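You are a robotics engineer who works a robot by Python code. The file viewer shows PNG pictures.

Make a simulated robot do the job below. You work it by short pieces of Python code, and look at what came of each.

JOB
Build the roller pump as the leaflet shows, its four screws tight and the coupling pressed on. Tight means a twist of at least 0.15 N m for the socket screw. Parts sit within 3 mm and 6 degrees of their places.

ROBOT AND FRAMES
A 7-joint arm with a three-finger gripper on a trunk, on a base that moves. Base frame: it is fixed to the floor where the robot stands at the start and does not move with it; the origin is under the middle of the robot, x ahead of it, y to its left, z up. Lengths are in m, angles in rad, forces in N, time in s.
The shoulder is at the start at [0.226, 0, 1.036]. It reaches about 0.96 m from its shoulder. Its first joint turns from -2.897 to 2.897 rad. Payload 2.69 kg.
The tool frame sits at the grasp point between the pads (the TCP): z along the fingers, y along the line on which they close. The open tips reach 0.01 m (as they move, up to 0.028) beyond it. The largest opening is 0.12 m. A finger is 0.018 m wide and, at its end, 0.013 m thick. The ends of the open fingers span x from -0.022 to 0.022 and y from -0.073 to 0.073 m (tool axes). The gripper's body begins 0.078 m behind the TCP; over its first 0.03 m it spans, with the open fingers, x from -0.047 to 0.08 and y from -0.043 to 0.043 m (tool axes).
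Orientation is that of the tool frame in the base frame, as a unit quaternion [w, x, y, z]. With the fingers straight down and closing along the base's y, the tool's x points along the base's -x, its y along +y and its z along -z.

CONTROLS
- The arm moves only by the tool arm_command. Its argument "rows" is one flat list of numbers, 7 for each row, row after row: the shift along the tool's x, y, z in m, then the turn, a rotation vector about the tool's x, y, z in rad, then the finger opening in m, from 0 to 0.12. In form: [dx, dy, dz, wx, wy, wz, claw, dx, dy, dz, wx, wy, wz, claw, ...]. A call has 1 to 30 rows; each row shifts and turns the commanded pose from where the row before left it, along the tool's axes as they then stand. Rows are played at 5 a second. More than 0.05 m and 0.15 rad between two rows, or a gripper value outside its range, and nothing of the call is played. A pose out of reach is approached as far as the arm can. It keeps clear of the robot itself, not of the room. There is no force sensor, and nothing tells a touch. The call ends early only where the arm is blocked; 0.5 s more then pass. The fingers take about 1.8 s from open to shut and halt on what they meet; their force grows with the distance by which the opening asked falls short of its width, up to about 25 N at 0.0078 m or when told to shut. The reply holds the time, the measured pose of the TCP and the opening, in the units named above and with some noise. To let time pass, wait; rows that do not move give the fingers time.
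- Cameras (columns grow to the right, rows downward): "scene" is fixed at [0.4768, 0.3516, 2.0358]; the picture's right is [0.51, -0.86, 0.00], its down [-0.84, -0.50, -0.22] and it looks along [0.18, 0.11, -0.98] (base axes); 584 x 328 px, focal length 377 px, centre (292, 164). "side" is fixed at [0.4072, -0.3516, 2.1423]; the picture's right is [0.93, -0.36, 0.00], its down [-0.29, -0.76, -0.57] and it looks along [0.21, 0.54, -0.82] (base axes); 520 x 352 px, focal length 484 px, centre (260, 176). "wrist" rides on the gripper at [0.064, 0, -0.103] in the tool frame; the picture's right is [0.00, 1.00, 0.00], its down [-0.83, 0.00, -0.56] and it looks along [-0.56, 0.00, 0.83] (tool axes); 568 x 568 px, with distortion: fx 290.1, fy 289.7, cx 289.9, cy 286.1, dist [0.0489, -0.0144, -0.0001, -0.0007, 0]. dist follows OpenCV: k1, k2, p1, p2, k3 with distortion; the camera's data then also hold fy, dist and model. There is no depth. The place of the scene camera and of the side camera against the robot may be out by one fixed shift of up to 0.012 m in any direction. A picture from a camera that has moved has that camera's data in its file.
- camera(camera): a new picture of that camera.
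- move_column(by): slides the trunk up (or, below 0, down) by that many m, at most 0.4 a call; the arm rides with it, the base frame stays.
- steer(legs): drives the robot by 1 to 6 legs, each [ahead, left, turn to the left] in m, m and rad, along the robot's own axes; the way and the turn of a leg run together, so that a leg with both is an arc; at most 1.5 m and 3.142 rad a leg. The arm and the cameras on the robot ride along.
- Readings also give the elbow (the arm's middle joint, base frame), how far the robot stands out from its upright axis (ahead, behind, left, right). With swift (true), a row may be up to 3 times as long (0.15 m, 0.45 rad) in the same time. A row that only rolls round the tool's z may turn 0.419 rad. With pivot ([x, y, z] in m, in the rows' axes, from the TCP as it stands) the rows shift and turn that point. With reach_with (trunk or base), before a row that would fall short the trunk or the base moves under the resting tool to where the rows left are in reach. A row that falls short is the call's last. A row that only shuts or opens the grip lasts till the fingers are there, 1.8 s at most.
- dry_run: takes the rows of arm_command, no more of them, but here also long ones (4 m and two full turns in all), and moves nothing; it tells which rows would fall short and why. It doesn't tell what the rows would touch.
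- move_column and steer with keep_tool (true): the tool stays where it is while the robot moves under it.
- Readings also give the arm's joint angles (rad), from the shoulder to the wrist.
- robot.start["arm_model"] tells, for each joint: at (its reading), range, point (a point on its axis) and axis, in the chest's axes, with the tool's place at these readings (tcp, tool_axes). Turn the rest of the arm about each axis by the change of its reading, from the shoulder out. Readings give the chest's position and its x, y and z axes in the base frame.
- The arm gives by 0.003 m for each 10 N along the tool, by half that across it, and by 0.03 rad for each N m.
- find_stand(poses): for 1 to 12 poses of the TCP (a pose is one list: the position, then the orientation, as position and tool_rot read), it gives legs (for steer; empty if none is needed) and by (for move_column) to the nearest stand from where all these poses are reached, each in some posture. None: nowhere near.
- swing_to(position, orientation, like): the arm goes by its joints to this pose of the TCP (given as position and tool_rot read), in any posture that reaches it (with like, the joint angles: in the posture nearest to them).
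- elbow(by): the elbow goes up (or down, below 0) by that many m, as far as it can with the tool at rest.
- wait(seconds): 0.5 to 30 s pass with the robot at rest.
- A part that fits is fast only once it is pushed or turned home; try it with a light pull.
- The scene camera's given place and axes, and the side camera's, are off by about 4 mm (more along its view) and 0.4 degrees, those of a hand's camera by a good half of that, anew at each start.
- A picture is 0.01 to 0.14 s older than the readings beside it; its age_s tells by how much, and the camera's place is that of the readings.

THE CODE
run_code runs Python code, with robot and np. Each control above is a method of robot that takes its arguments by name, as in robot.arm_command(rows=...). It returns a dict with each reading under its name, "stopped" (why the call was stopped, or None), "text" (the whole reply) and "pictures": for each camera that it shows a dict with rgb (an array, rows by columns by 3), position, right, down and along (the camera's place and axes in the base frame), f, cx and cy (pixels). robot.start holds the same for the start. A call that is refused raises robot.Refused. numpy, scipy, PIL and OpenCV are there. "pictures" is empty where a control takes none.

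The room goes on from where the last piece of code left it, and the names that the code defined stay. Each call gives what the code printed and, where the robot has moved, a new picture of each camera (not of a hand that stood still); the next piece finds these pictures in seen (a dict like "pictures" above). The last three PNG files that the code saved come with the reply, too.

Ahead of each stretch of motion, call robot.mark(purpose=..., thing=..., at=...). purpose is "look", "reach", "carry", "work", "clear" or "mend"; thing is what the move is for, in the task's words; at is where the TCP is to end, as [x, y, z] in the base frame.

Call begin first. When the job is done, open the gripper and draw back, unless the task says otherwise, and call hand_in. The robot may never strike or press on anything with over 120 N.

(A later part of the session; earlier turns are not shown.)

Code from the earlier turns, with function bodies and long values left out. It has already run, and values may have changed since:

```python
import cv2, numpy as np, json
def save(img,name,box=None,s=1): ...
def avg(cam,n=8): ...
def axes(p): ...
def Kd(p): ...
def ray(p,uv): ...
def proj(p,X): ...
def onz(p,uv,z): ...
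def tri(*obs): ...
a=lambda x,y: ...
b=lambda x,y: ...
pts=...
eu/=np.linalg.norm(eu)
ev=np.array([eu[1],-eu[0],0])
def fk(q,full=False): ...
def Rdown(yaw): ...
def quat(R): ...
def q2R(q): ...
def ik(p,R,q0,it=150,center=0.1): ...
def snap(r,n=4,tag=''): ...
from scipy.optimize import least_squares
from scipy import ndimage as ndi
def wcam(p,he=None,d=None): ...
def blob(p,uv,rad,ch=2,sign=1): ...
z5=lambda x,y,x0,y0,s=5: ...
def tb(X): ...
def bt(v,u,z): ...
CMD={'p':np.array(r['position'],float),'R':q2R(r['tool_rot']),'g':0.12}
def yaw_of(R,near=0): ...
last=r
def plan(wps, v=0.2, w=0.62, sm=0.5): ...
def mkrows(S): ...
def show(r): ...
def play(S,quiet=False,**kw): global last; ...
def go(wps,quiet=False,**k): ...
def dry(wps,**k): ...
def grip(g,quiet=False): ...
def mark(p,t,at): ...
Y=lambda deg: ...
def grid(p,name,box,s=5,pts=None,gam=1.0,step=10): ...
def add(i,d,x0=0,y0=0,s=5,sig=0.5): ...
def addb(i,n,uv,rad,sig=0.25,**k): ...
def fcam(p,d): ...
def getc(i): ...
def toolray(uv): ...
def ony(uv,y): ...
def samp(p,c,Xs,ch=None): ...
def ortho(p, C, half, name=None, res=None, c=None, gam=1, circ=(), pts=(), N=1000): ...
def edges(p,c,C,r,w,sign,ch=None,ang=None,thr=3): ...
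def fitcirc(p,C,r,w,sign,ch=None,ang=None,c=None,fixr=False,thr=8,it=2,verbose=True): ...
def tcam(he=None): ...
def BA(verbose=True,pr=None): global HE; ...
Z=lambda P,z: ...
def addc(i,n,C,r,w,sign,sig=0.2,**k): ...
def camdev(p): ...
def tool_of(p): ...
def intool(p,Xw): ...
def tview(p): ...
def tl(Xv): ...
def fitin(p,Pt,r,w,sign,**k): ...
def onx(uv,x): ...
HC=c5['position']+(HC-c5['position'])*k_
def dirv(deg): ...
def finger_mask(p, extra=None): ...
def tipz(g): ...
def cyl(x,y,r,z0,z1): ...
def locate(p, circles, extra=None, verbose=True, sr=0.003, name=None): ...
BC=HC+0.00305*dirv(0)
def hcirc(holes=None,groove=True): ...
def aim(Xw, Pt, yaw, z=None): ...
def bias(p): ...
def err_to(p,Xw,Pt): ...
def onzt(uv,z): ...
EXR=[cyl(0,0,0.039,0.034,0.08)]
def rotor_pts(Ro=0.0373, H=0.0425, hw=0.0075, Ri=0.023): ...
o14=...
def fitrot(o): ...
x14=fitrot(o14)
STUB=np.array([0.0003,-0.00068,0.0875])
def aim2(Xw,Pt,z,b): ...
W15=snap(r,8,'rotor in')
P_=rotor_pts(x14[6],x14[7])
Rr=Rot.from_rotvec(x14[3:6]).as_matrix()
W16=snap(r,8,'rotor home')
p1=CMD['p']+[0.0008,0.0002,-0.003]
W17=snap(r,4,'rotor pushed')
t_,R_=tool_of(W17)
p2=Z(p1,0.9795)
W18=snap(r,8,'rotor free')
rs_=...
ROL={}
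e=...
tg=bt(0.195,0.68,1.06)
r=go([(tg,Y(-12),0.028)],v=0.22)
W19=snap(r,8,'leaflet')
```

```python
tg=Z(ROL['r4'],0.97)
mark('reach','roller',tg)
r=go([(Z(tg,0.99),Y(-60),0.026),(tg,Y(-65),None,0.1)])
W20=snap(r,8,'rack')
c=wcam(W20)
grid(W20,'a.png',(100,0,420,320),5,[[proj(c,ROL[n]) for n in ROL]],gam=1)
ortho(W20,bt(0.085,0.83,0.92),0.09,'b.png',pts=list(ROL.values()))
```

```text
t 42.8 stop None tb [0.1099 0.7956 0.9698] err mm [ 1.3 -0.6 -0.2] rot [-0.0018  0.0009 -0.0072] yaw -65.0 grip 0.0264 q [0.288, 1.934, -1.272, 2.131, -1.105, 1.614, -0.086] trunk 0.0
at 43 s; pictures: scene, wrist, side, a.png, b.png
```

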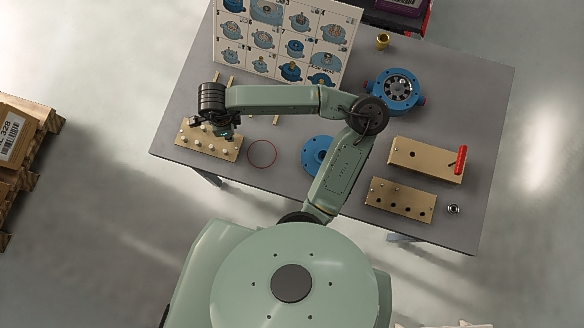

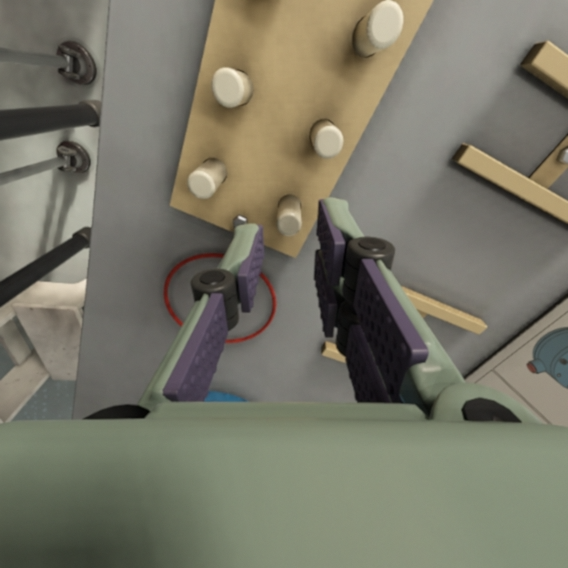

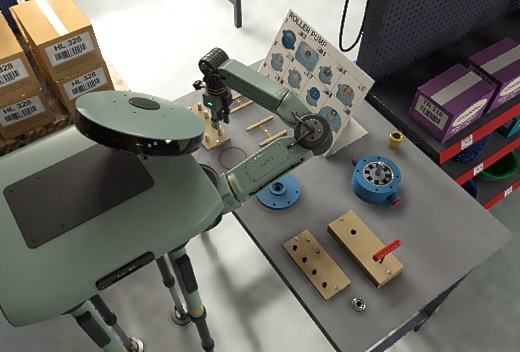

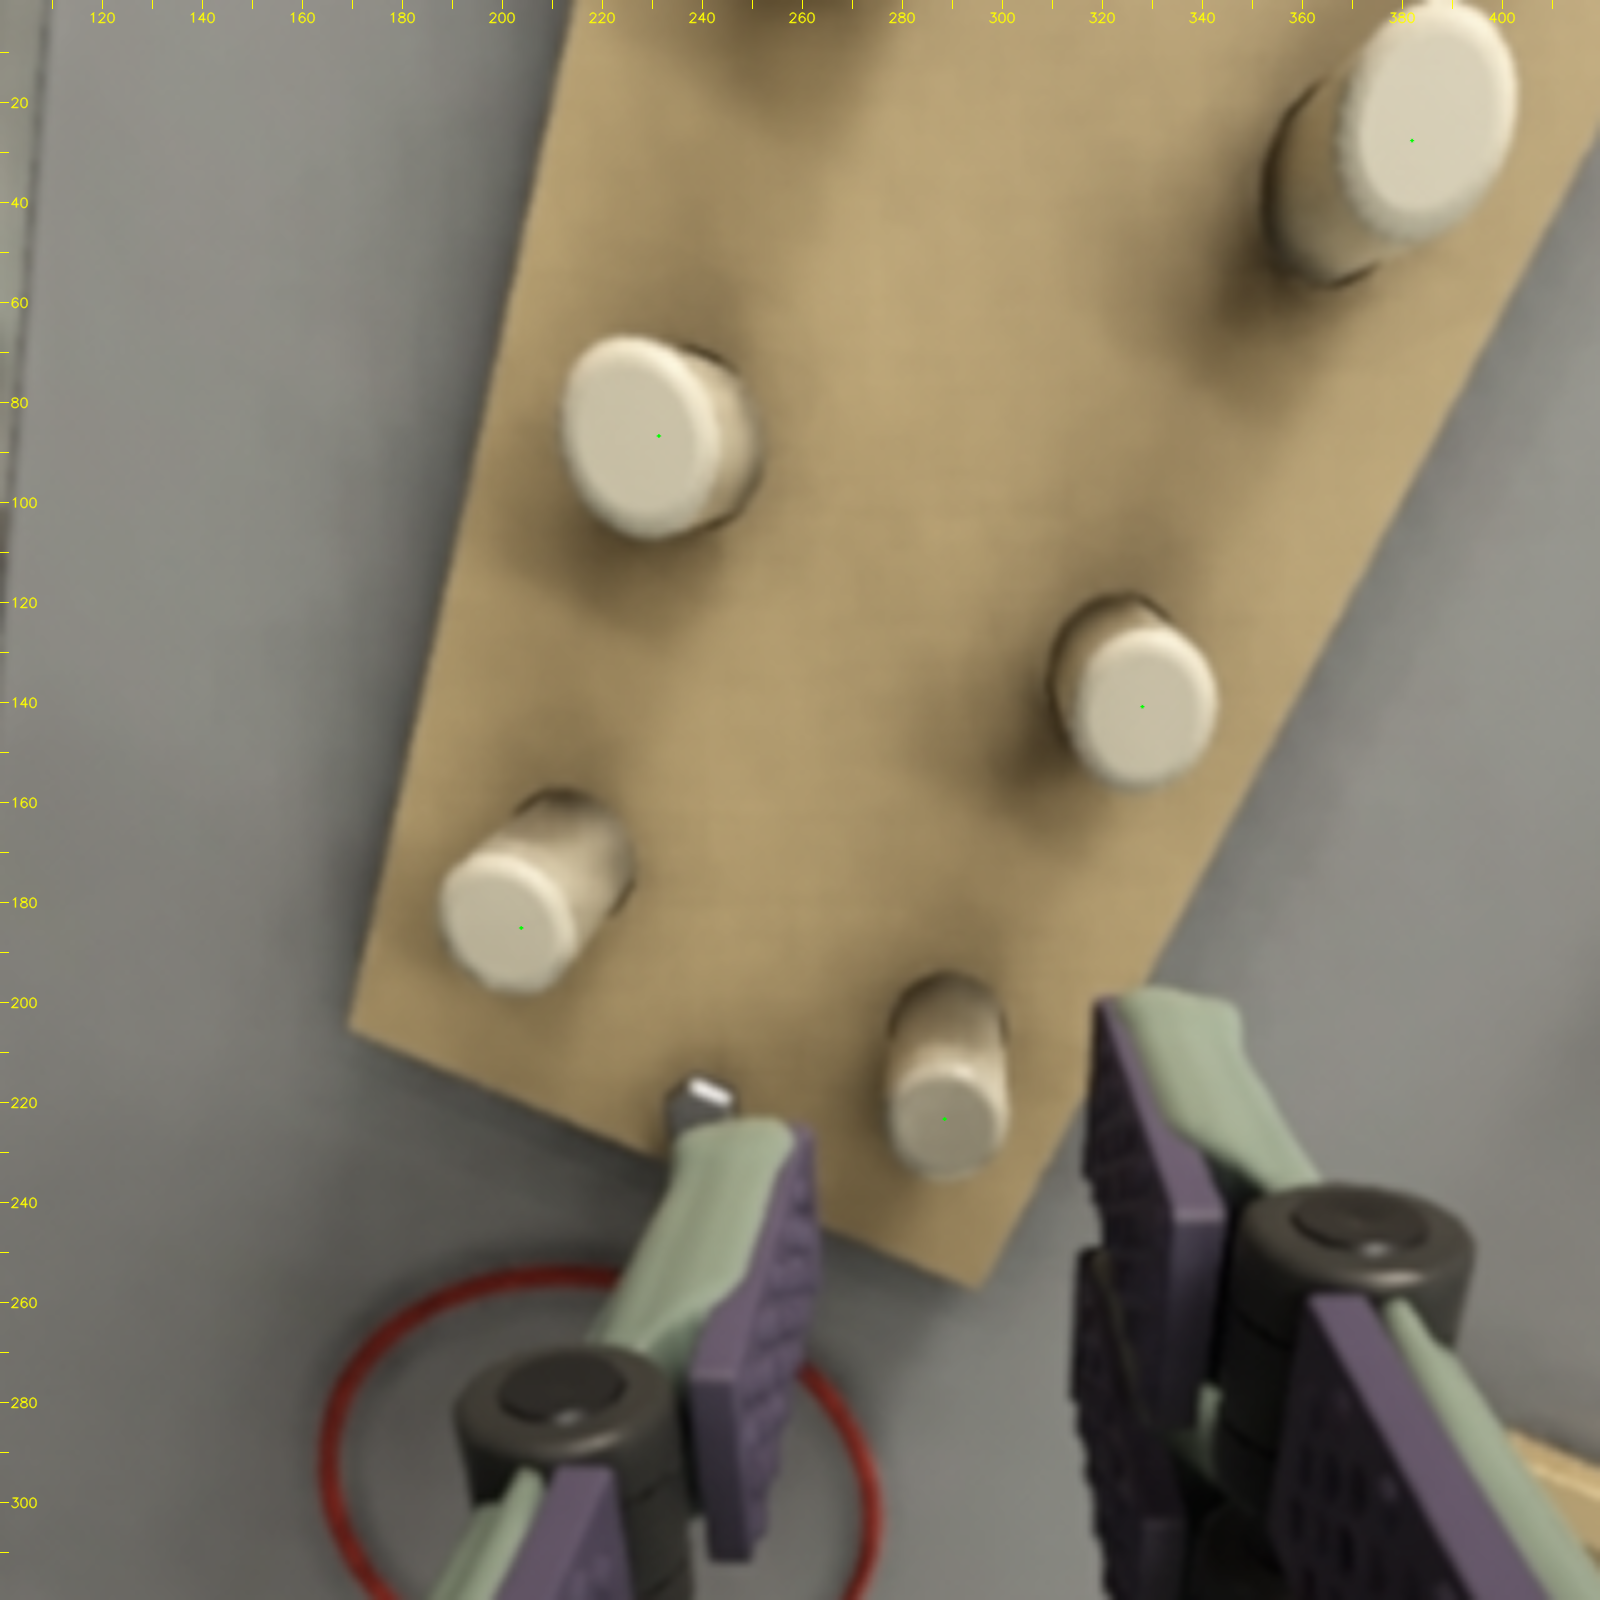

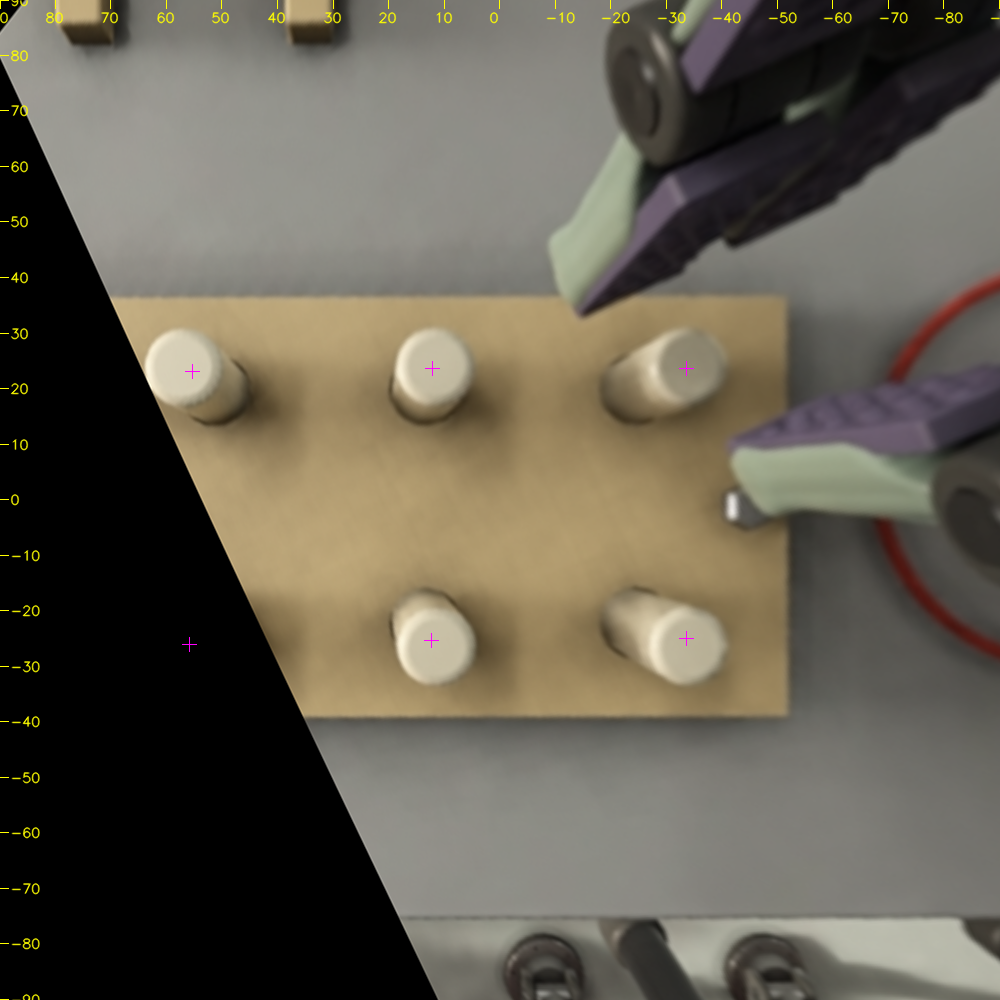

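```python
for k in ['r2','r3','r4','r7','r8']:
    C_,r_,E_=fitcirc(W20,Z(ROL[k],0.92),0.0068,0.0015,-1,ch=2);ROL[k]=C_
print({k:tb(v) for k,v in ROL.items()})
b_=bias(W20);print(b_)
tg=Z(ROL['r4']-b_,0.9345)
mark('reach','roller',tg)
r=go([(tg,None,0.024,0.07)],sm=0.4)
W21=snap(r,4,'r4 pre')
r=grip(0.004)
W22=snap(r,6,'r4 held')
grid(W21,'a.png',(230,180,350,300),8)
grid(W22,'b.png',(230,180,350,300),8)
```

```text
circle [0.109  0.8871 0.92  ] r mm 6.82 n 76 in 72 mad 0.072
circle [0.1089 0.842  0.92  ] r mm 6.78 n 90 in 64 mad 0.142
circle [0.1092 0.7965 0.92  ] r mm 6.95 n 90 in 50 mad 0.266
circle [0.0587 0.8415 0.92  ] r mm 7.0 n 90 in 76 mad 0.115
circle [0.0588 0.7963 0.92  ] r mm 6.91 n 90 in 77 mad 0.123
{'r1': array([0.109 , 0.9311, 0.9204]), 'r2': array([0.109 , 0.8871, 0.92  ]), 'r3': array([0.1089, 0.842 , 0.92  ]), 'r4': array([0.1092, 0.7965, 0.92  ]), 'r5': array([0.0588, 0.9292, 0.9234]), 'r6': array([0.0591, 0.886 , 0.9203]), 'r7': array([0.0587, 0.8415, 0.92  ]), 'r8': array([0.0588, 0.7963, 0.92  ])}
[ 0.0013 -0.0006 -0.0002]
t 44.0 stop None tb [0.1074 0.7977 0.936 ] err mm [-0.6  0.2  1.5] rot [-0.0018  0.0009 -0.0072] yaw -65.0 grip 0.0245 q [0.281, 1.902, -1.344, 2.175, -1.169, 1.562, -0.066] trunk 0.0
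t 44.8 stop None tb [0.1094 0.7961 0.9355] err mm [ 1.7 -0.9  1. ] rot [-0.0018  0.0009 -0.0055] yaw -65.0 grip 0.0137 q [0.284, 1.901, -1.344, 2.176, -1.169, 1.562, -0.068] trunk 0.0
at 45 s; pictures: scene, wrist, side, a.png, b.png
```

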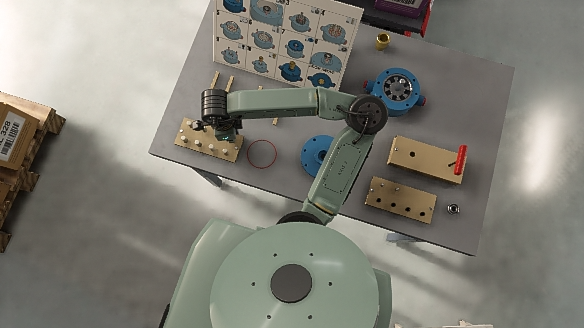

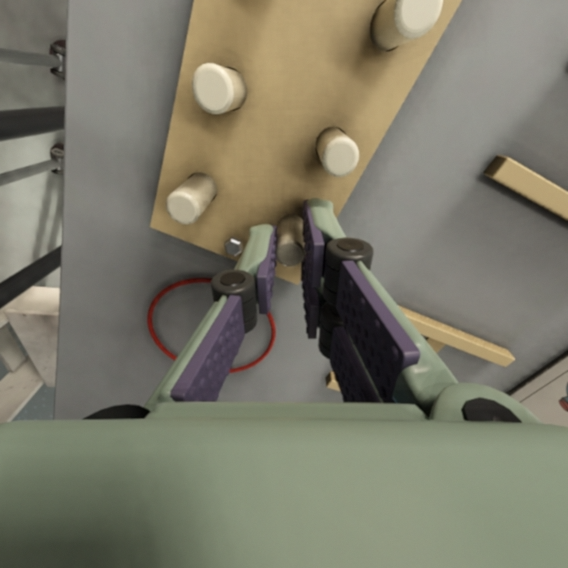

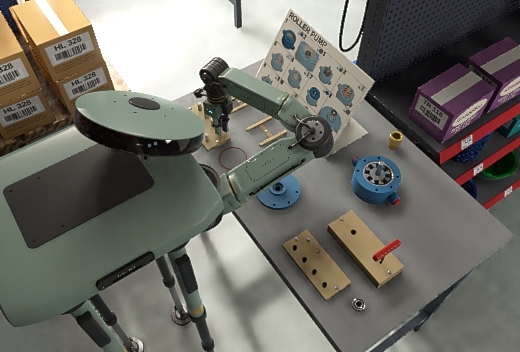

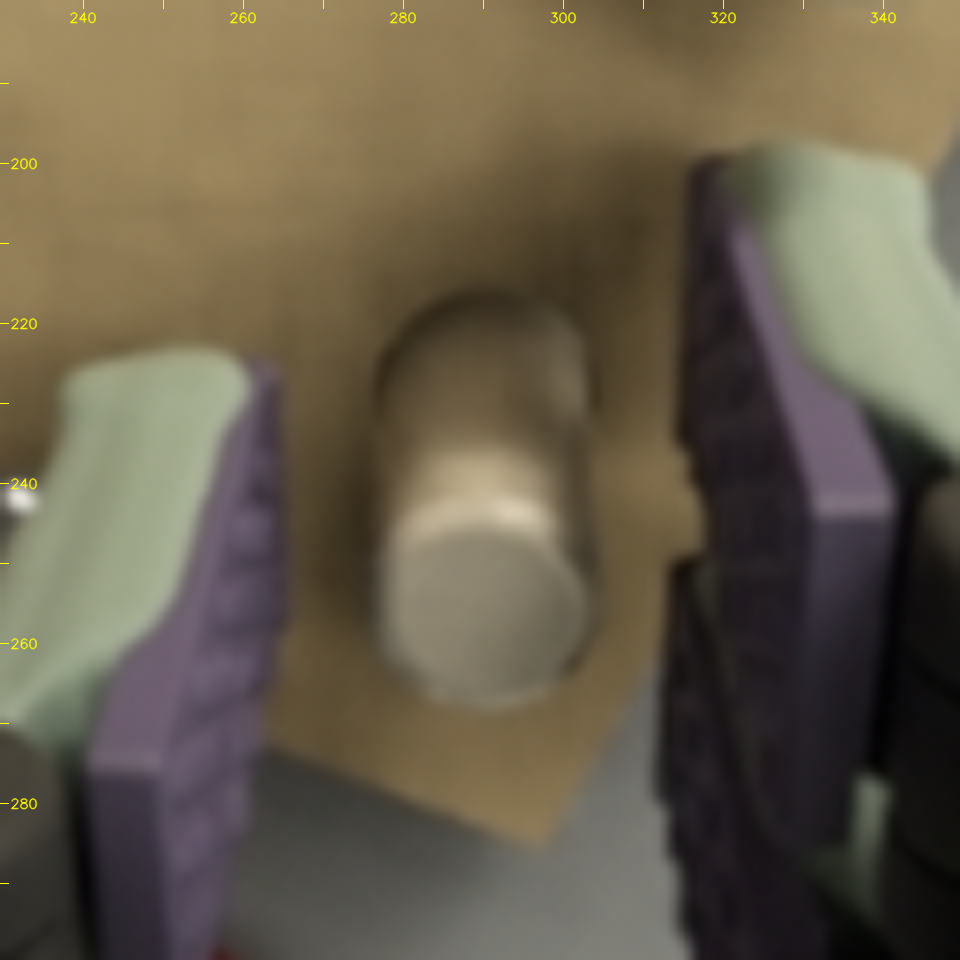

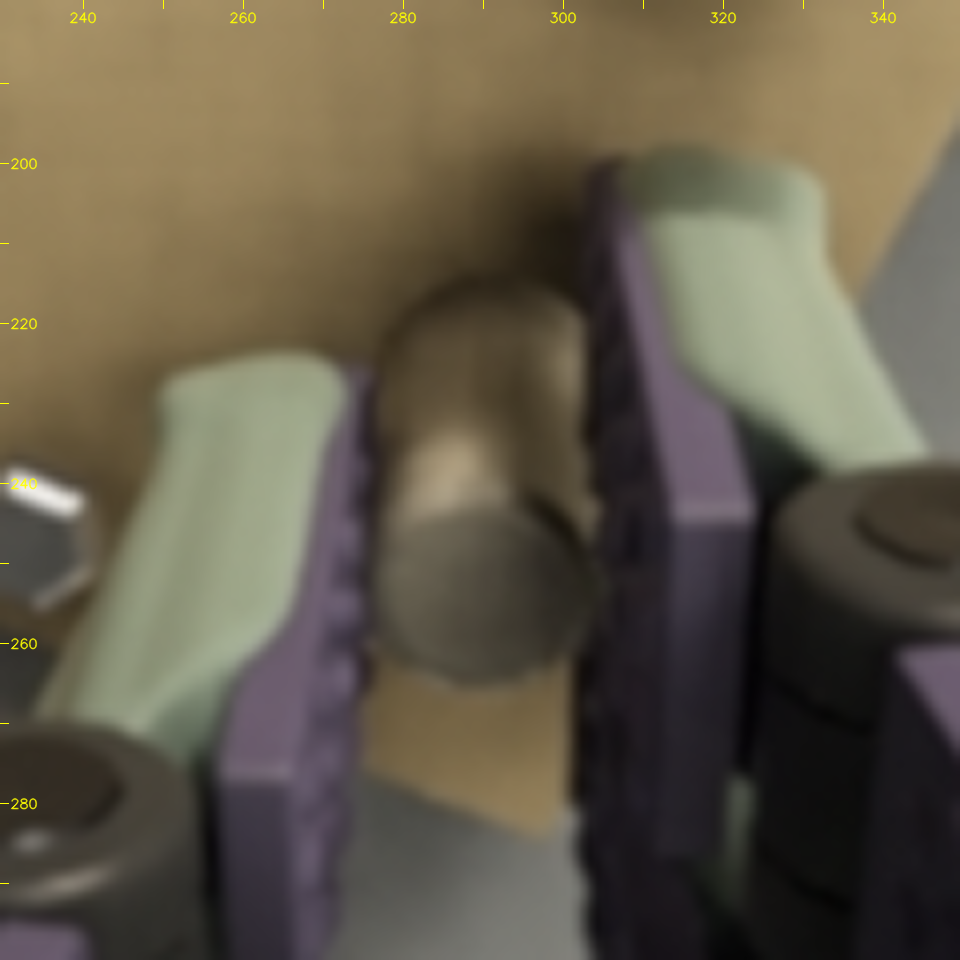

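```python
RCc=HC-0.0006*ev;RCc[2]=0.942;RANG=-1.2
def slot(al,rmax=0.0312):
    d=dirv(al+RANG);o=RCc-BC;o[2]=0
    bq=o@d;wall=-bq+np.sqrt(bq*bq-(o@o-(0.0412-0.007)**2))
    return RCc+min(rmax,(0.030+wall)/2)*d,wall
for al in range(0,360,45): print(al,tb(slot(al)[0]),round(slot(al)[1]*1e3,1))
BIAS=np.array([-0.0015,-0.0003,0])
S_=slot(90)[0];p0_=CMD['p'].copy();tg=Z(S_-BIAS,1.005)
mark('carry','roller',tg)
r=go([(Z(p0_,0.95),None,None,0.05),(Z(p0_,0.985),None,None,0.15),(bt(0.25,0.57,1.02),None,None,0.22),(Z(tg,1.02),None,None,0.22),(tg,None,None,0.06)])
W23=snap(r,8,'r4 hover')
EXRO=[cyl(0,0,0.009,0.012,0.058)]
def shaftmask(p):
    t_,R_=tool_of(p);return [[R_.T@(np.array(q_)-t_) for q_ in cyl(RCc[0],RCc[1],0.0105,0.942,0.999)]]
locate(W23,hcirc(),EXRO+shaftmask(W23),name='a.png')
print('bias',bias(W23),'slot in tool',intool(W23,S_)*1e3)
grid(W23,'b.png',(230,170,350,290),8,[proj(wcam(W23),S_+0.007*np.array([dirv(t) for t in range(0,360,15)]))],gam=0.8)
```

```text
0 [0.4329 0.3548 0.942 ] 37.8
45 [0.4243 0.377  0.942 ] 36.7
90 [0.4025 0.3867 0.942 ] 34.1
135 [0.3805 0.3778 0.942 ] 31.6
180 [0.3715 0.3562 0.942 ] 30.6
225 [0.3795 0.3343 0.942 ] 31.5
270 [0.401  0.3243 0.942 ] 33.9
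315 [0.4233 0.3329 0.942 ] 36.6
t 48.9 stop None tb [0.4018 0.3865 1.006 ] err mm [-2.2 -0.7  1. ] rot [-0.0018  0.0009 -0.0072] yaw -65.0 grip 0.0137 q [1.005, 1.855, -1.346, 1.471, -1.302, 1.817, -1.463] trunk 0.0
locate d mm/mrad [-1.07 -0.38 -0.55 -0.38 -0.14  0.07] n 247 in 223 mad 0.064 dr [-0.16 -0.01 -0.   -0.06 -0.13 -0.23  0.02 -0.07]
bias [-0.0032 -0.0011  0.0004] slot in tool [-0.3815  1.9497 63.4428]
at 49 s; pictures: scene, wrist, side, a.png, b.png
```

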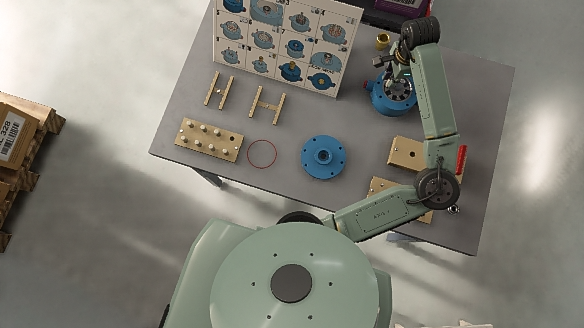

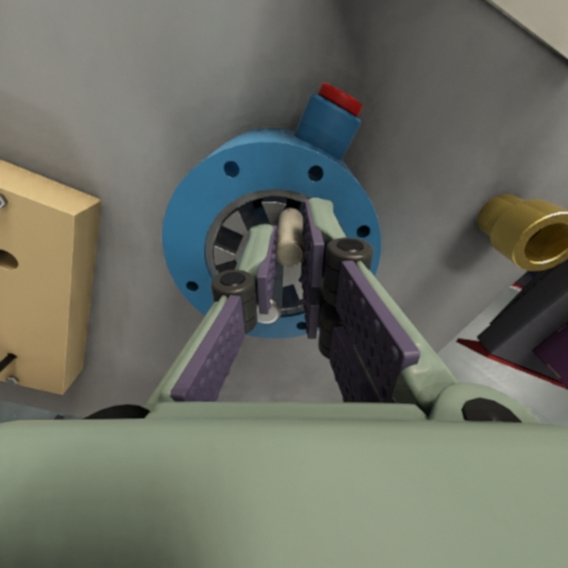

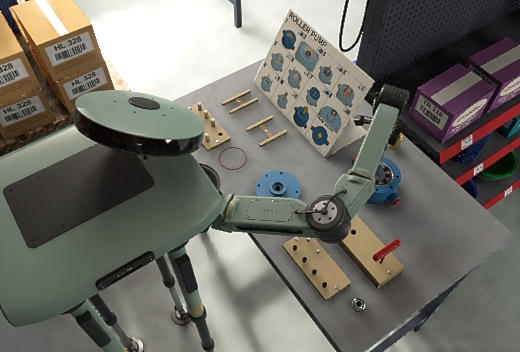

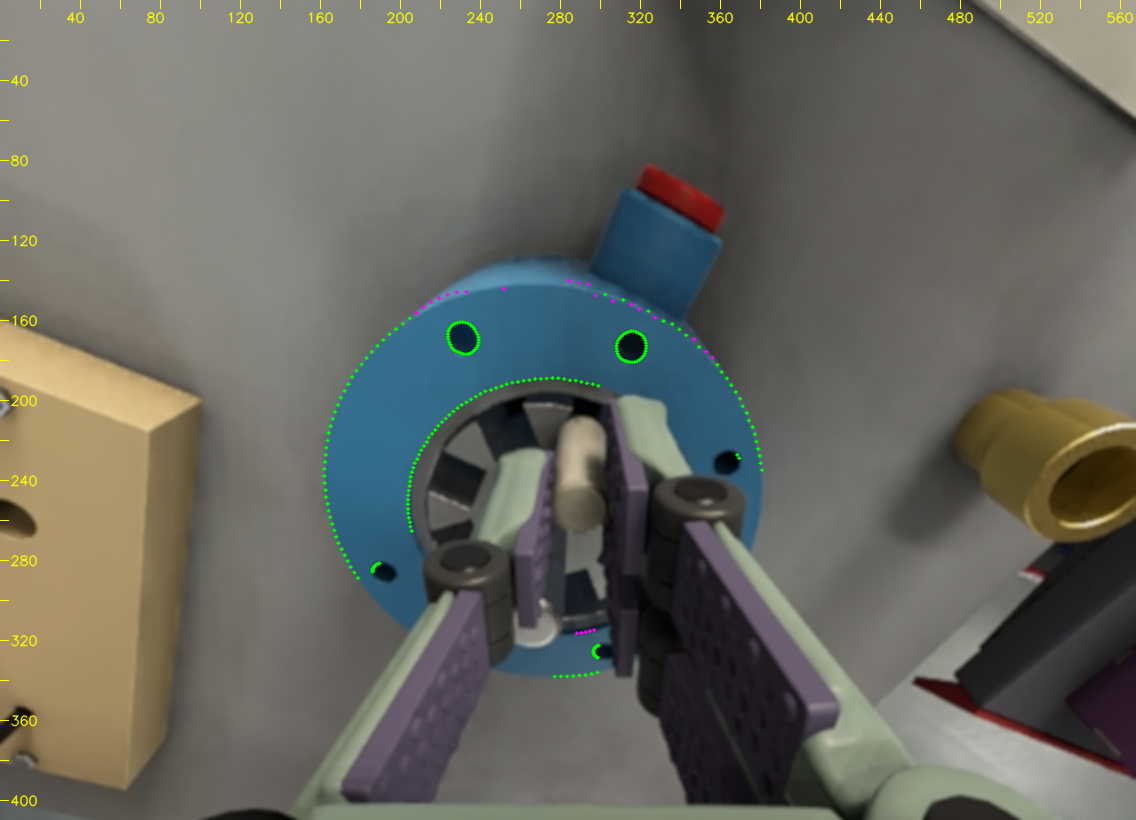

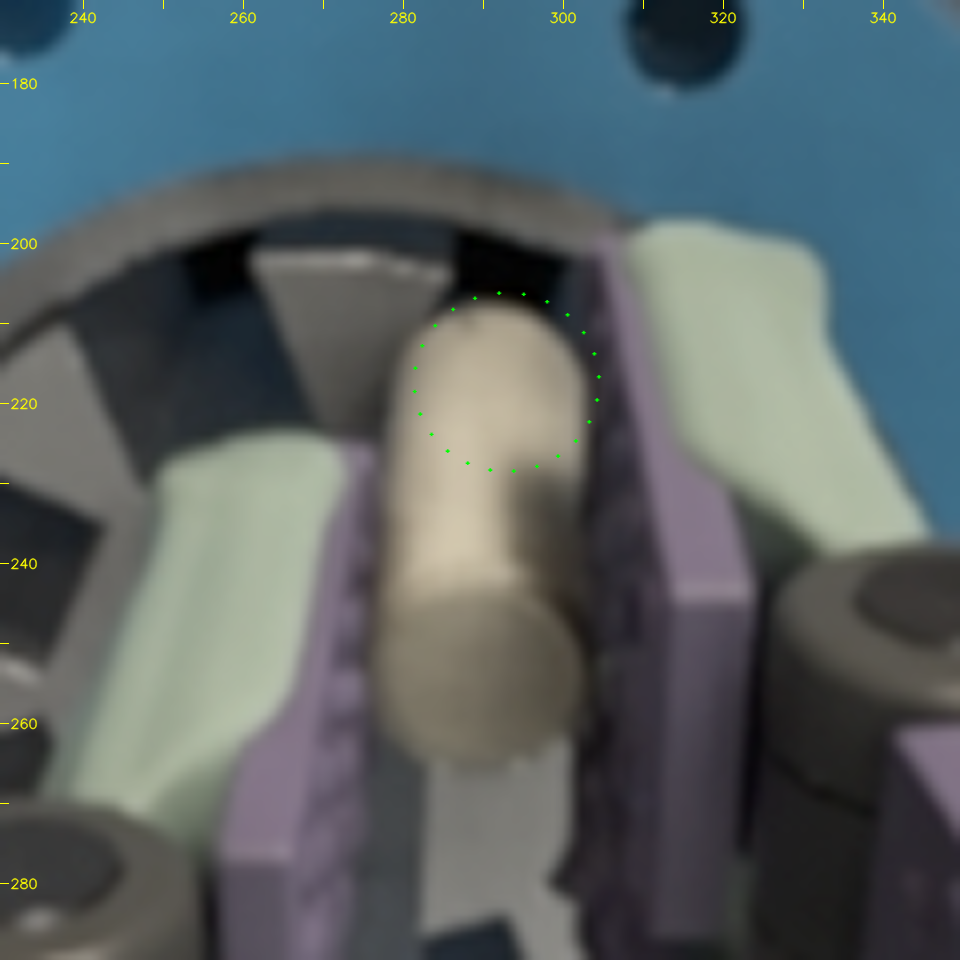

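```python
for zz in (0.053,0.055,0.057): fitin(W23,(0.001,0.0004,zz),0.0069,0.0018,-1,ch=0,ang=np.arange(100,261,4))
for zz in (0.0145,0.0165): fitin(W21,(0.0,0.0004,zz),0.006,0.0013,0,ch=2)
fitin(W22,(0.0012,0.0004,0.0165),0.0065,0.0013,0,ch=2,ang=np.arange(-50,50,4),fixr=True)
# top height from the two rack views
for k in ['r3','r7','r8']:
    Cs=[];
    for p in (W20,W21,W22):
        C_,r_,E_=fitcirc(p,ROL[k],0.0068,0.002,-1,ch=2,verbose=False);Cs.append(tb(C_)[:2])
    print(k,Cs)
# slot edges
E_=[z5(*q_,230,170,8) for q_ in [(452,272),(250,258),(105,525)]]
for uv in E_:
    Pp=onz(wcam(W23),uv,0.942)-RCc;print('corner r',np.hypot(*Pp[:2])*1e3,'ang',np.degrees(np.arctan2(Pp@eu,Pp@ev)))
```

```text
in tool mm [ 2.56  0.67 53.  ] r 6.62 41
in tool mm [ 1.8   0.67 55.  ] r 6.7 41
in tool mm [ 1.04  0.67 57.  ] r 6.79 41
in tool mm [-1.29  0.3  14.5 ] r 6.09 72
in tool mm [-0.68  0.27 16.5 ] r 6.55 56
in tool mm [-0.34  0.45 16.5 ] r 6.5 18
r3 [array([0.1089, 0.842 ]), array([0.1081, 0.8432]), array([0.1097, 0.8426])]
r7 [array([0.0587, 0.8415]), array([0.0575, 0.8425]), array([0.0592, 0.8419])]
r8 [array([0.0588, 0.7963]), array([0.0578, 0.7971]), array([0.0596, 0.7967])]
corner r 37.76184409817345 ang 99.92021683037629
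corner r 37.78097692898422 ang 122.59108927543137
corner r 24.025370600558748 ang 162.15130557330983
at 49 s; pictures: none, as the robot has not moved
```

```python
RB=np.array([0.0012,0.00067,0.0565])
e=err_to(W23,S_,RB);print(e*1e3)
p1=CMD['p']+Z(e,-0.002);p2=Z(p1,CMD['p'][2]-0.014)
mark('carry','roller',p2)
r=go([(p1,None,None,0.015),(p2,None,None,0.025)],sm=0.2)
W24=snap(r,6,'r4 in')
locate(W24,hcirc(),EXRO+shaftmask(W24))
print('bias',bias(W24),'slot in tool',intool(W24,S_)*1e3)
grid(W24,'b.png',(230,170,350,290),8,[proj(wcam(W24),S_+0.007*np.array([dirv(t) for t in range(0,360,15)]))],gam=0.8)
```

```text
[ 1.9744 -0.4841 -6.9432]
t 50.4 stop None tb [0.405  0.3848 0.9911] err mm [-0.6 -1.1  0.1] rot [-0.0018  0.0009 -0.0072] yaw -65.0 grip 0.0137 q [1.007, 1.834, -1.363, 1.482, -1.319, 1.798, -1.464] trunk 0.0
locate d mm/mrad [-1.73 -0.26 -0.19 -0.21  1.19  0.28] n 253 in 228 mad 0.065 dr [-0.21 -0.01 -0.   -0.01 -0.24 -0.    0.06 -0.15]
bias [-0.0024 -0.0013 -0.0001] slot in tool [ 1.9103  0.1897 48.9088]
at 50 s; pictures: scene, wrist, side, b.png
```

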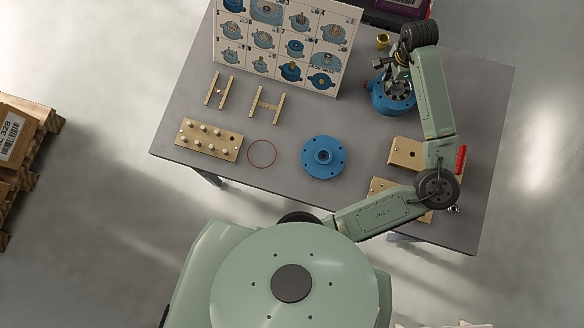

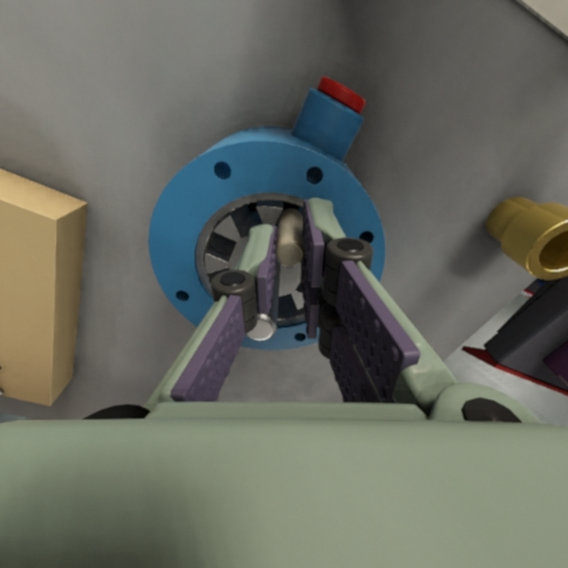

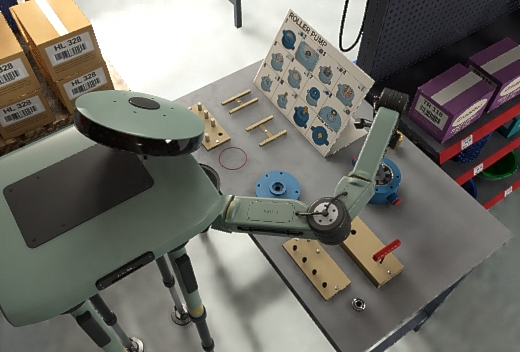

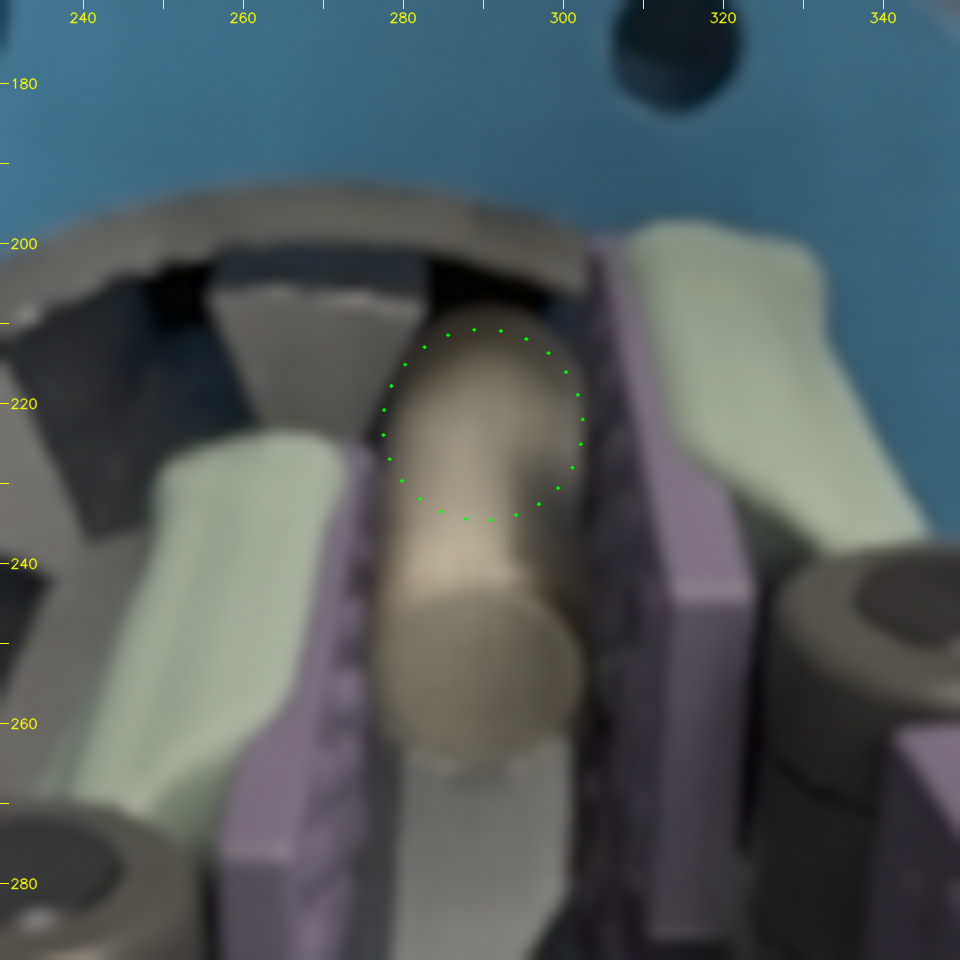

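```python
p2=Z(CMD['p'],0.9765)
mark('carry','roller',p2)
go([(p2,None,None,0.04)],sm=0.2)
mark('clear','roller',p2)
r=grip(0.021)
W25=snap(r,6,'r4 released')
locate(W25,hcirc(),EXRO+shaftmask(W25))
grid(W25,'b.png',(210,160,370,300),7,[proj(wcam(W25),Z(S_,0.9405)+0.007*np.array([dirv(t) for t in range(0,360,15)]))],gam=0.7)
```

```text
t 51.2 stop None tb [0.4059 0.3844 0.9767] err mm [ 0.4 -1.3  0.2] rot [-0.0018  0.0009 -0.0055] yaw -65.0 grip 0.0137 q [1.012, 1.817, -1.377, 1.503, -1.333, 1.778, -1.457] trunk 0.0
t 51.8 stop None tb [0.4059 0.3844 0.9768] err mm [ 0.4 -1.3  0.3] rot [-0.0018  0.0009 -0.0055] yaw -65.0 grip 0.0211 q [1.014, 1.815, -1.377, 1.503, -1.333, 1.778, -1.457] trunk 0.0
locate d mm/mrad [-2.84  0.12 -0.34 -1.45  1.57 -0.47] n 247 in 218 mad 0.062 dr [-0.    0.01  0.    0.02 -0.21  0.    0.   -0.21]
at 52 s; pictures: scene, wrist, side, b.png
```

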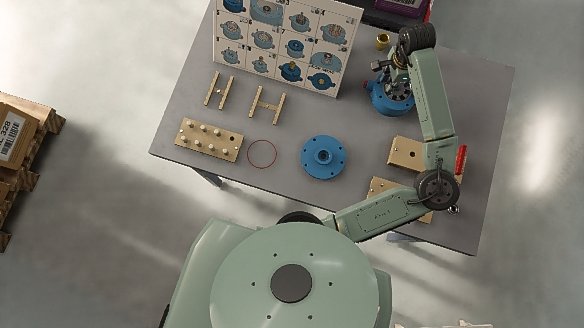

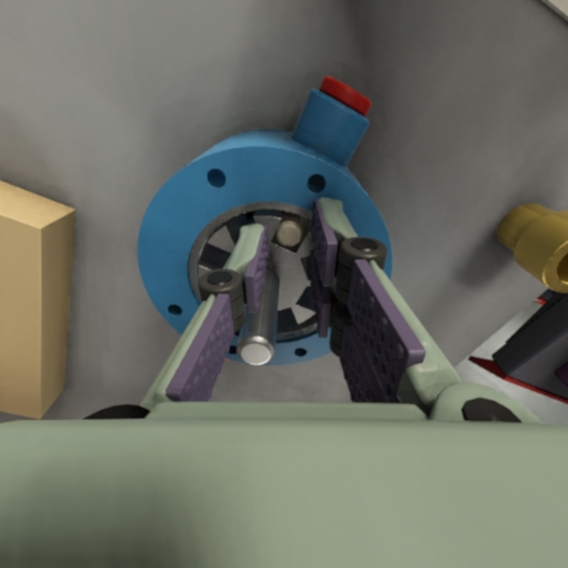

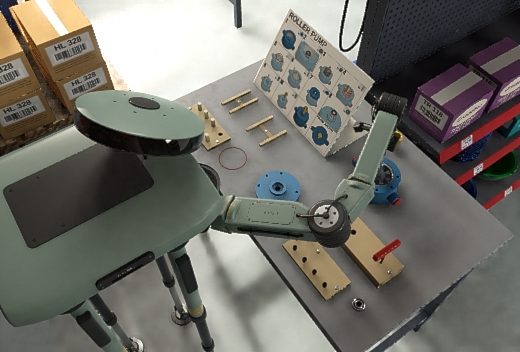

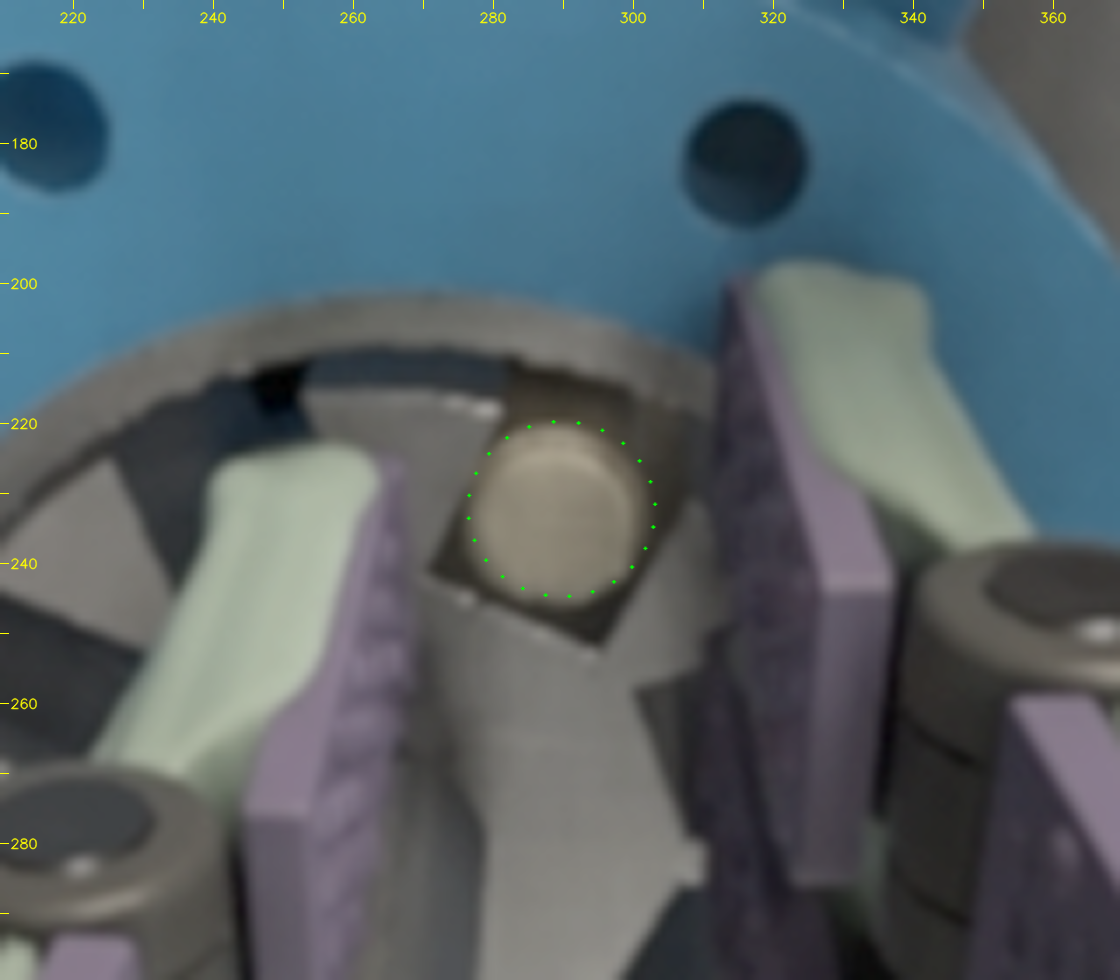

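```python
ROL['r1']=bt(0.109,0.932,0.92);ROL['r5']=bt(0.0588,0.9316,0.92);ROL['r6']=bt(0.0588,0.8866,0.92)
def shaft_clear(S,held=0.0):
    dm=1
    Sd=np.array([np.interp(np.linspace(0,len(S),len(S)*5),np.arange(len(S)+1),np.r_[np.r_[CMD['p'],CMD['yaw'],CMD['g']][j],S[:,j]]) for j in range(5)]).T
    for s in Sd:
        R=Rdown(s[3]);c=R.T@(Z(RCc,0.999)-s[:3]-BIAS);g=max(s[4],0.014 if held else 0)/2
        boxes=[(0.009,-g-0.0135,-g,0.031),(0.022,g,g+0.0135,0.031),(0.012,-g-0.019,-g,-0.018),(0.025,g,g+0.019,-0.018)]
        if held: boxes.append((0.007,-0.007,0.007,held))
        for hx,y0,y1,zt in boxes:
            dxy=np.hypot(max(abs(c[0])-hx,0),max(y0-c[1],c[1]-y1,0))-0.008;dz=c[2]-zt
            dm=min(dm,np.hypot(max(dxy,0),max(dz,0)) if (dxy>0 or dz>0) else max(dxy,dz))
    return dm
def fit_rotor(p,extra,name=None):
    global RCc,RANG
    m=finger_mask(p,extra);c=wcam(p);C=RCc.copy();A=RANG
    for w in (0.002,0.0012,0.0008):
        Q=[];N=[];Dd=[]
        for al in range(0,360,45):
            d=dirv(al+A);t=dirv(al+A+90)
            for rr in np.arange(0.0245,0.0365,0.001):
                for s in(-1,1): Q.append(C+rr*d+s*0.00735*t);N.append(s*t)
            for tt in np.arange(-0.006,0.0061,0.001): Q.append(C+0.023*d+tt*t);N.append(-d)
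        Q=np.array(Q);N=np.array(N);uv=proj(c,Q);ok=(uv>5).all(1)&(uv<562).all(1);Q,N,uv=Q[ok],N[ok],uv[ok]
        ok=m[uv[:,1].astype(int),uv[:,0].astype(int)]==0;Q,N=Q[ok],N[ok]
        o=np.linspace(-w,w,25);g=samp(p,c,Q[:,None]+o[None,:,None]*N[:,None],2);dg=np.gradient(ndi.gaussian_filter1d(g,1,axis=1),axis=1)
        j=np.argmax(dg,1);ok=(j>0)&(j<24)&(dg.max(1)/(o[1]-o[0])*1e-3>9);Q,N,dd=Q[ok],N[ok],o[j[ok]]
        rel=Q-C;J=np.c_[N[:,0],N[:,1],(rel[:,0]*N[:,1]-rel[:,1]*N[:,0])]
        s=least_squares(lambda x:np.r_[(J@x[:3]+x[3]-dd)/0.00015,(C[:2]+x[:2]-RCc[:2])/0.0001,x[3]/0.00005],np.zeros(4),loss='cauchy',x_scale=[1e-3,1e-3,0.03,1e-3])
        C[:2]+=s.x[:2];A+=np.degrees(s.x[2])
    inl=np.abs(J@s.x[:3]+s.x[3]-dd)<0.0003
    print('rotor',tb(C),'ang',round(A,2),'n',len(dd),'in',int(inl.sum()))
    if inl.sum()>=25: RCc=C;RANG=A
    return proj(c,(Q+dd[:,None]*N)[inl])
u_=fit_rotor(W18,shaftmask(W18));u_=fit_rotor(W23,EXRO+shaftmask(W23));u_=fit_rotor(W25,shaftmask(W25))
RB_=np.array([0.0008,-0.0006,0.0005])
def fetch(k,yaw):
    p0=CMD['p'].copy();tg=Z(ROL[k]-RB_,0.9345)
    S=plan([(Z(p0,1.045),None,None,0.15),(bt(0.26,0.56,1.035),None if yaw is None else 0.55*CMD['yaw']+0.45*Y(yaw),0.024,0.22),(Z(tg,0.985),Y(yaw),None,0.22),(Z(tg,0.96),None,None,0.12),(tg,None,None,0.07)])
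    cl=shaft_clear(S);print('rows',len(S),'shaft clearance',round(cl*1e3,1));assert cl>0.002
    mark('reach','roller',tg);r=play(S)
    p=snap(r,4,k+' pre')
    Pt,rr=fitin(p,(0,0.0003,0.0155),0.0063,0.002,0,ch=2)
    return p,Pt,rr
W26,Pt,rr=fetch('r8',-20)
grid(W26,'a.png',(230,180,350,300),6,[proj(tcam(),np.array(cyl(Pt[0],Pt[1],rr,Pt[2],Pt[2])))])
```

```text
rotor [0.4016 0.3552 0.942 ] ang -1.49 n 175 in 163
rotor [0.4019 0.3551 0.942 ] ang -1.62 n 34 in 32
rotor [0.4019 0.355  0.942 ] ang -1.5 n 76 in 65
rows 20 shaft clearance 6.9
t 56.3 stop None tb [0.0578 0.7955 0.9348] err mm [ 0.1 -1.6  0.3] rot [ 0.002  -0.0001 -0.0017] yaw -20.0 grip 0.0233 q [0.225, 1.901, -1.306, 2.272, -1.154, 1.55, -0.696] trunk 0.0
in tool mm [-2.37  0.64 15.5 ] r 6.28 61
at 56 s; pictures: scene, wrist, side, a.png
```

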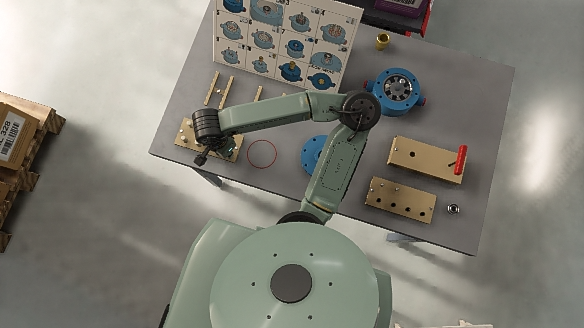

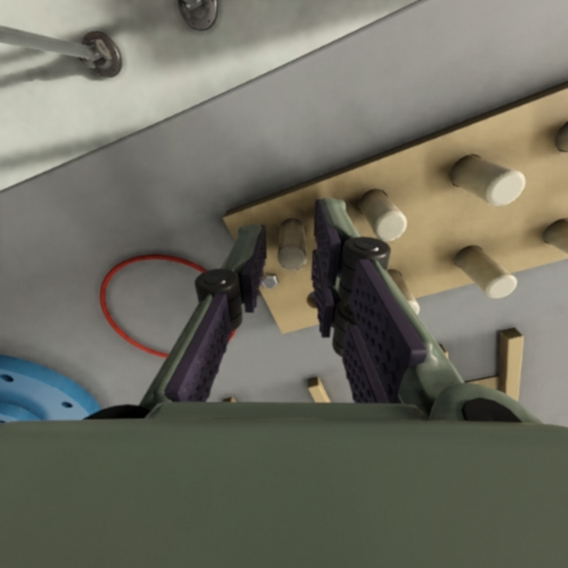

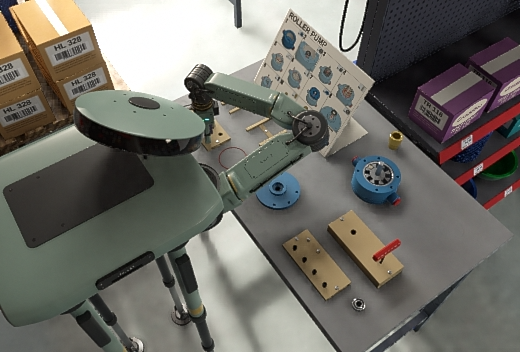

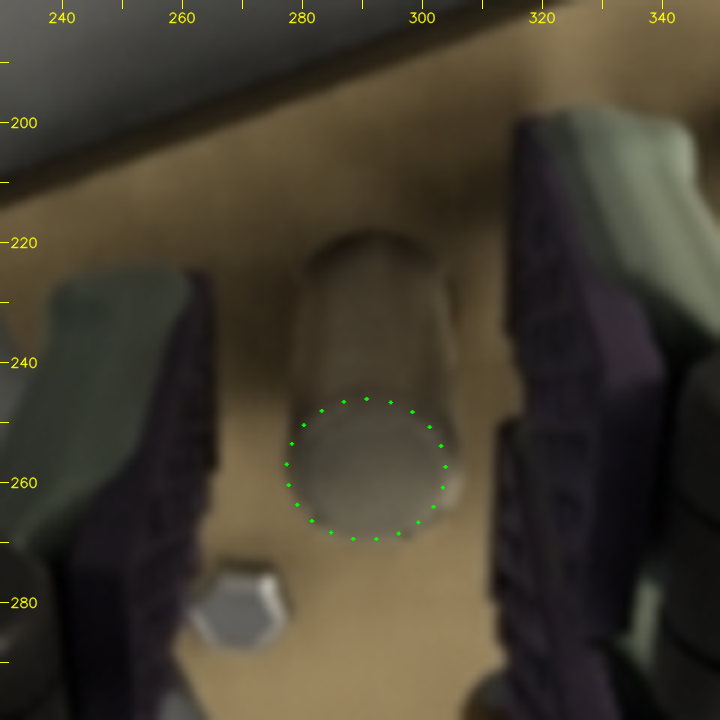

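```python
BIAS=np.array([-0.0024,-0.0011,0])
def bring(al,Pt,yaw=None,high=False):
    d=CMD['R']@np.array([Pt[0]-0.0002,Pt[1]-0.0003,0])
    mark('reach','roller',CMD['p']+d)
    if np.linalg.norm(d)>0.001: play(np.array([np.r_[CMD['p']+d,CMD['yaw'],0.018],np.r_[CMD['p']+d,CMD['yaw'],0.004]]))
    else: grip(0.004)
    assert 0.012<last['grip_width']<0.0155
    S_=slot(al)[0];p0=CMD['p'].copy();yw=CMD['yaw'] if yaw is None else Y(yaw)
    tg=Z(S_-BIAS-Rdown(yw)@[0.0008,0.0005,0],1.005);zt=1.07 if high else 1.02
    S=plan([(Z(p0,0.95),None,None,0.05),(Z(p0,0.985),None,None,0.15),(bt(0.25,0.57,0.5*(1.02+zt)),0.45*CMD['yaw']+0.55*yw,None,0.22)]+([(Z(tg+0.3*(bt(0.25,0.57,1)-tg),zt),0.1*CMD['yaw']+0.9*yw,None,0.22)] if high else [])+[(Z(tg,zt),yw,None,0.22),(tg,None,None,0.09 if high else 0.06)])
    cl=shaft_clear(S,0.058);print('rows',len(S),'shaft clearance',round(cl*1e3,1));assert cl>0.002
    mark('carry','roller',tg);r=play(S)
    p=snap(r,8,'roller hover')
    return aimroller(p,al)
def aimroller(p,al):
    ex=EXRO+shaftmask(p)
    locate(p,hcirc(),ex);u_=fit_rotor(p,ex);S_=slot(al)[0]
    Pb,rr=fitin(p,(0.001,0.0005,0.0565),0.0068,0.0022,-1,ch=0,ang=np.arange(100,261,4),fixr=True)
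    e=err_to(p,S_,Pb);print('bias',bias(p),'err',e*1e3)
    grid(p,'b.png',(200,150,380,310),6,[proj(wcam(p),S_+0.007*np.array([dirv(t) for t in range(0,360,15)])),proj(tcam(),np.array(cyl(Pb[0],Pb[1],rr,Pb[2],Pb[2]))),u_],gam=0.8)
    return p,e
W27,e=bring(135,Pt)
```

```text
t 57.1 stop None tb [0.0603 0.7959 0.9345] err mm [-0.2 -0.7 -0. ] rot [ 0.002  -0.0001 -0.0017] yaw -20.0 grip 0.0138 q [0.229, 1.899, -1.307, 2.269, -1.155, 1.552, -0.702] trunk 0.0
rows 19 shaft clearance 9.9
t 61.4 stop None tb [0.3842 0.3764 1.0055] err mm [ 0.6 -0.8  0.5] rot [0.     0.     0.0002] yaw -20.0 grip 0.0138 q [1.065, 1.854, -1.325, 1.536, -1.288, 1.817, -2.243] trunk 0.0
locate d mm/mrad [-2.39 -0.    0.37  2.2  -2.31 -3.96] n 252 in 233 mad 0.073 dr [-0.11 -0.01 -0.23 -0.17 -0.   -0.    0.05 -0.23]
rotor [0.4023 0.3553 0.942 ] ang -1.61 n 53 in 52
in tool mm [ 1.15  0.44 56.5 ] r 6.8 38
bias [-0.0017 -0.0008  0.0009] err [-0.0905  0.0914 -7.3716]
at 61 s; pictures: scene, wrist, side, b.png
```

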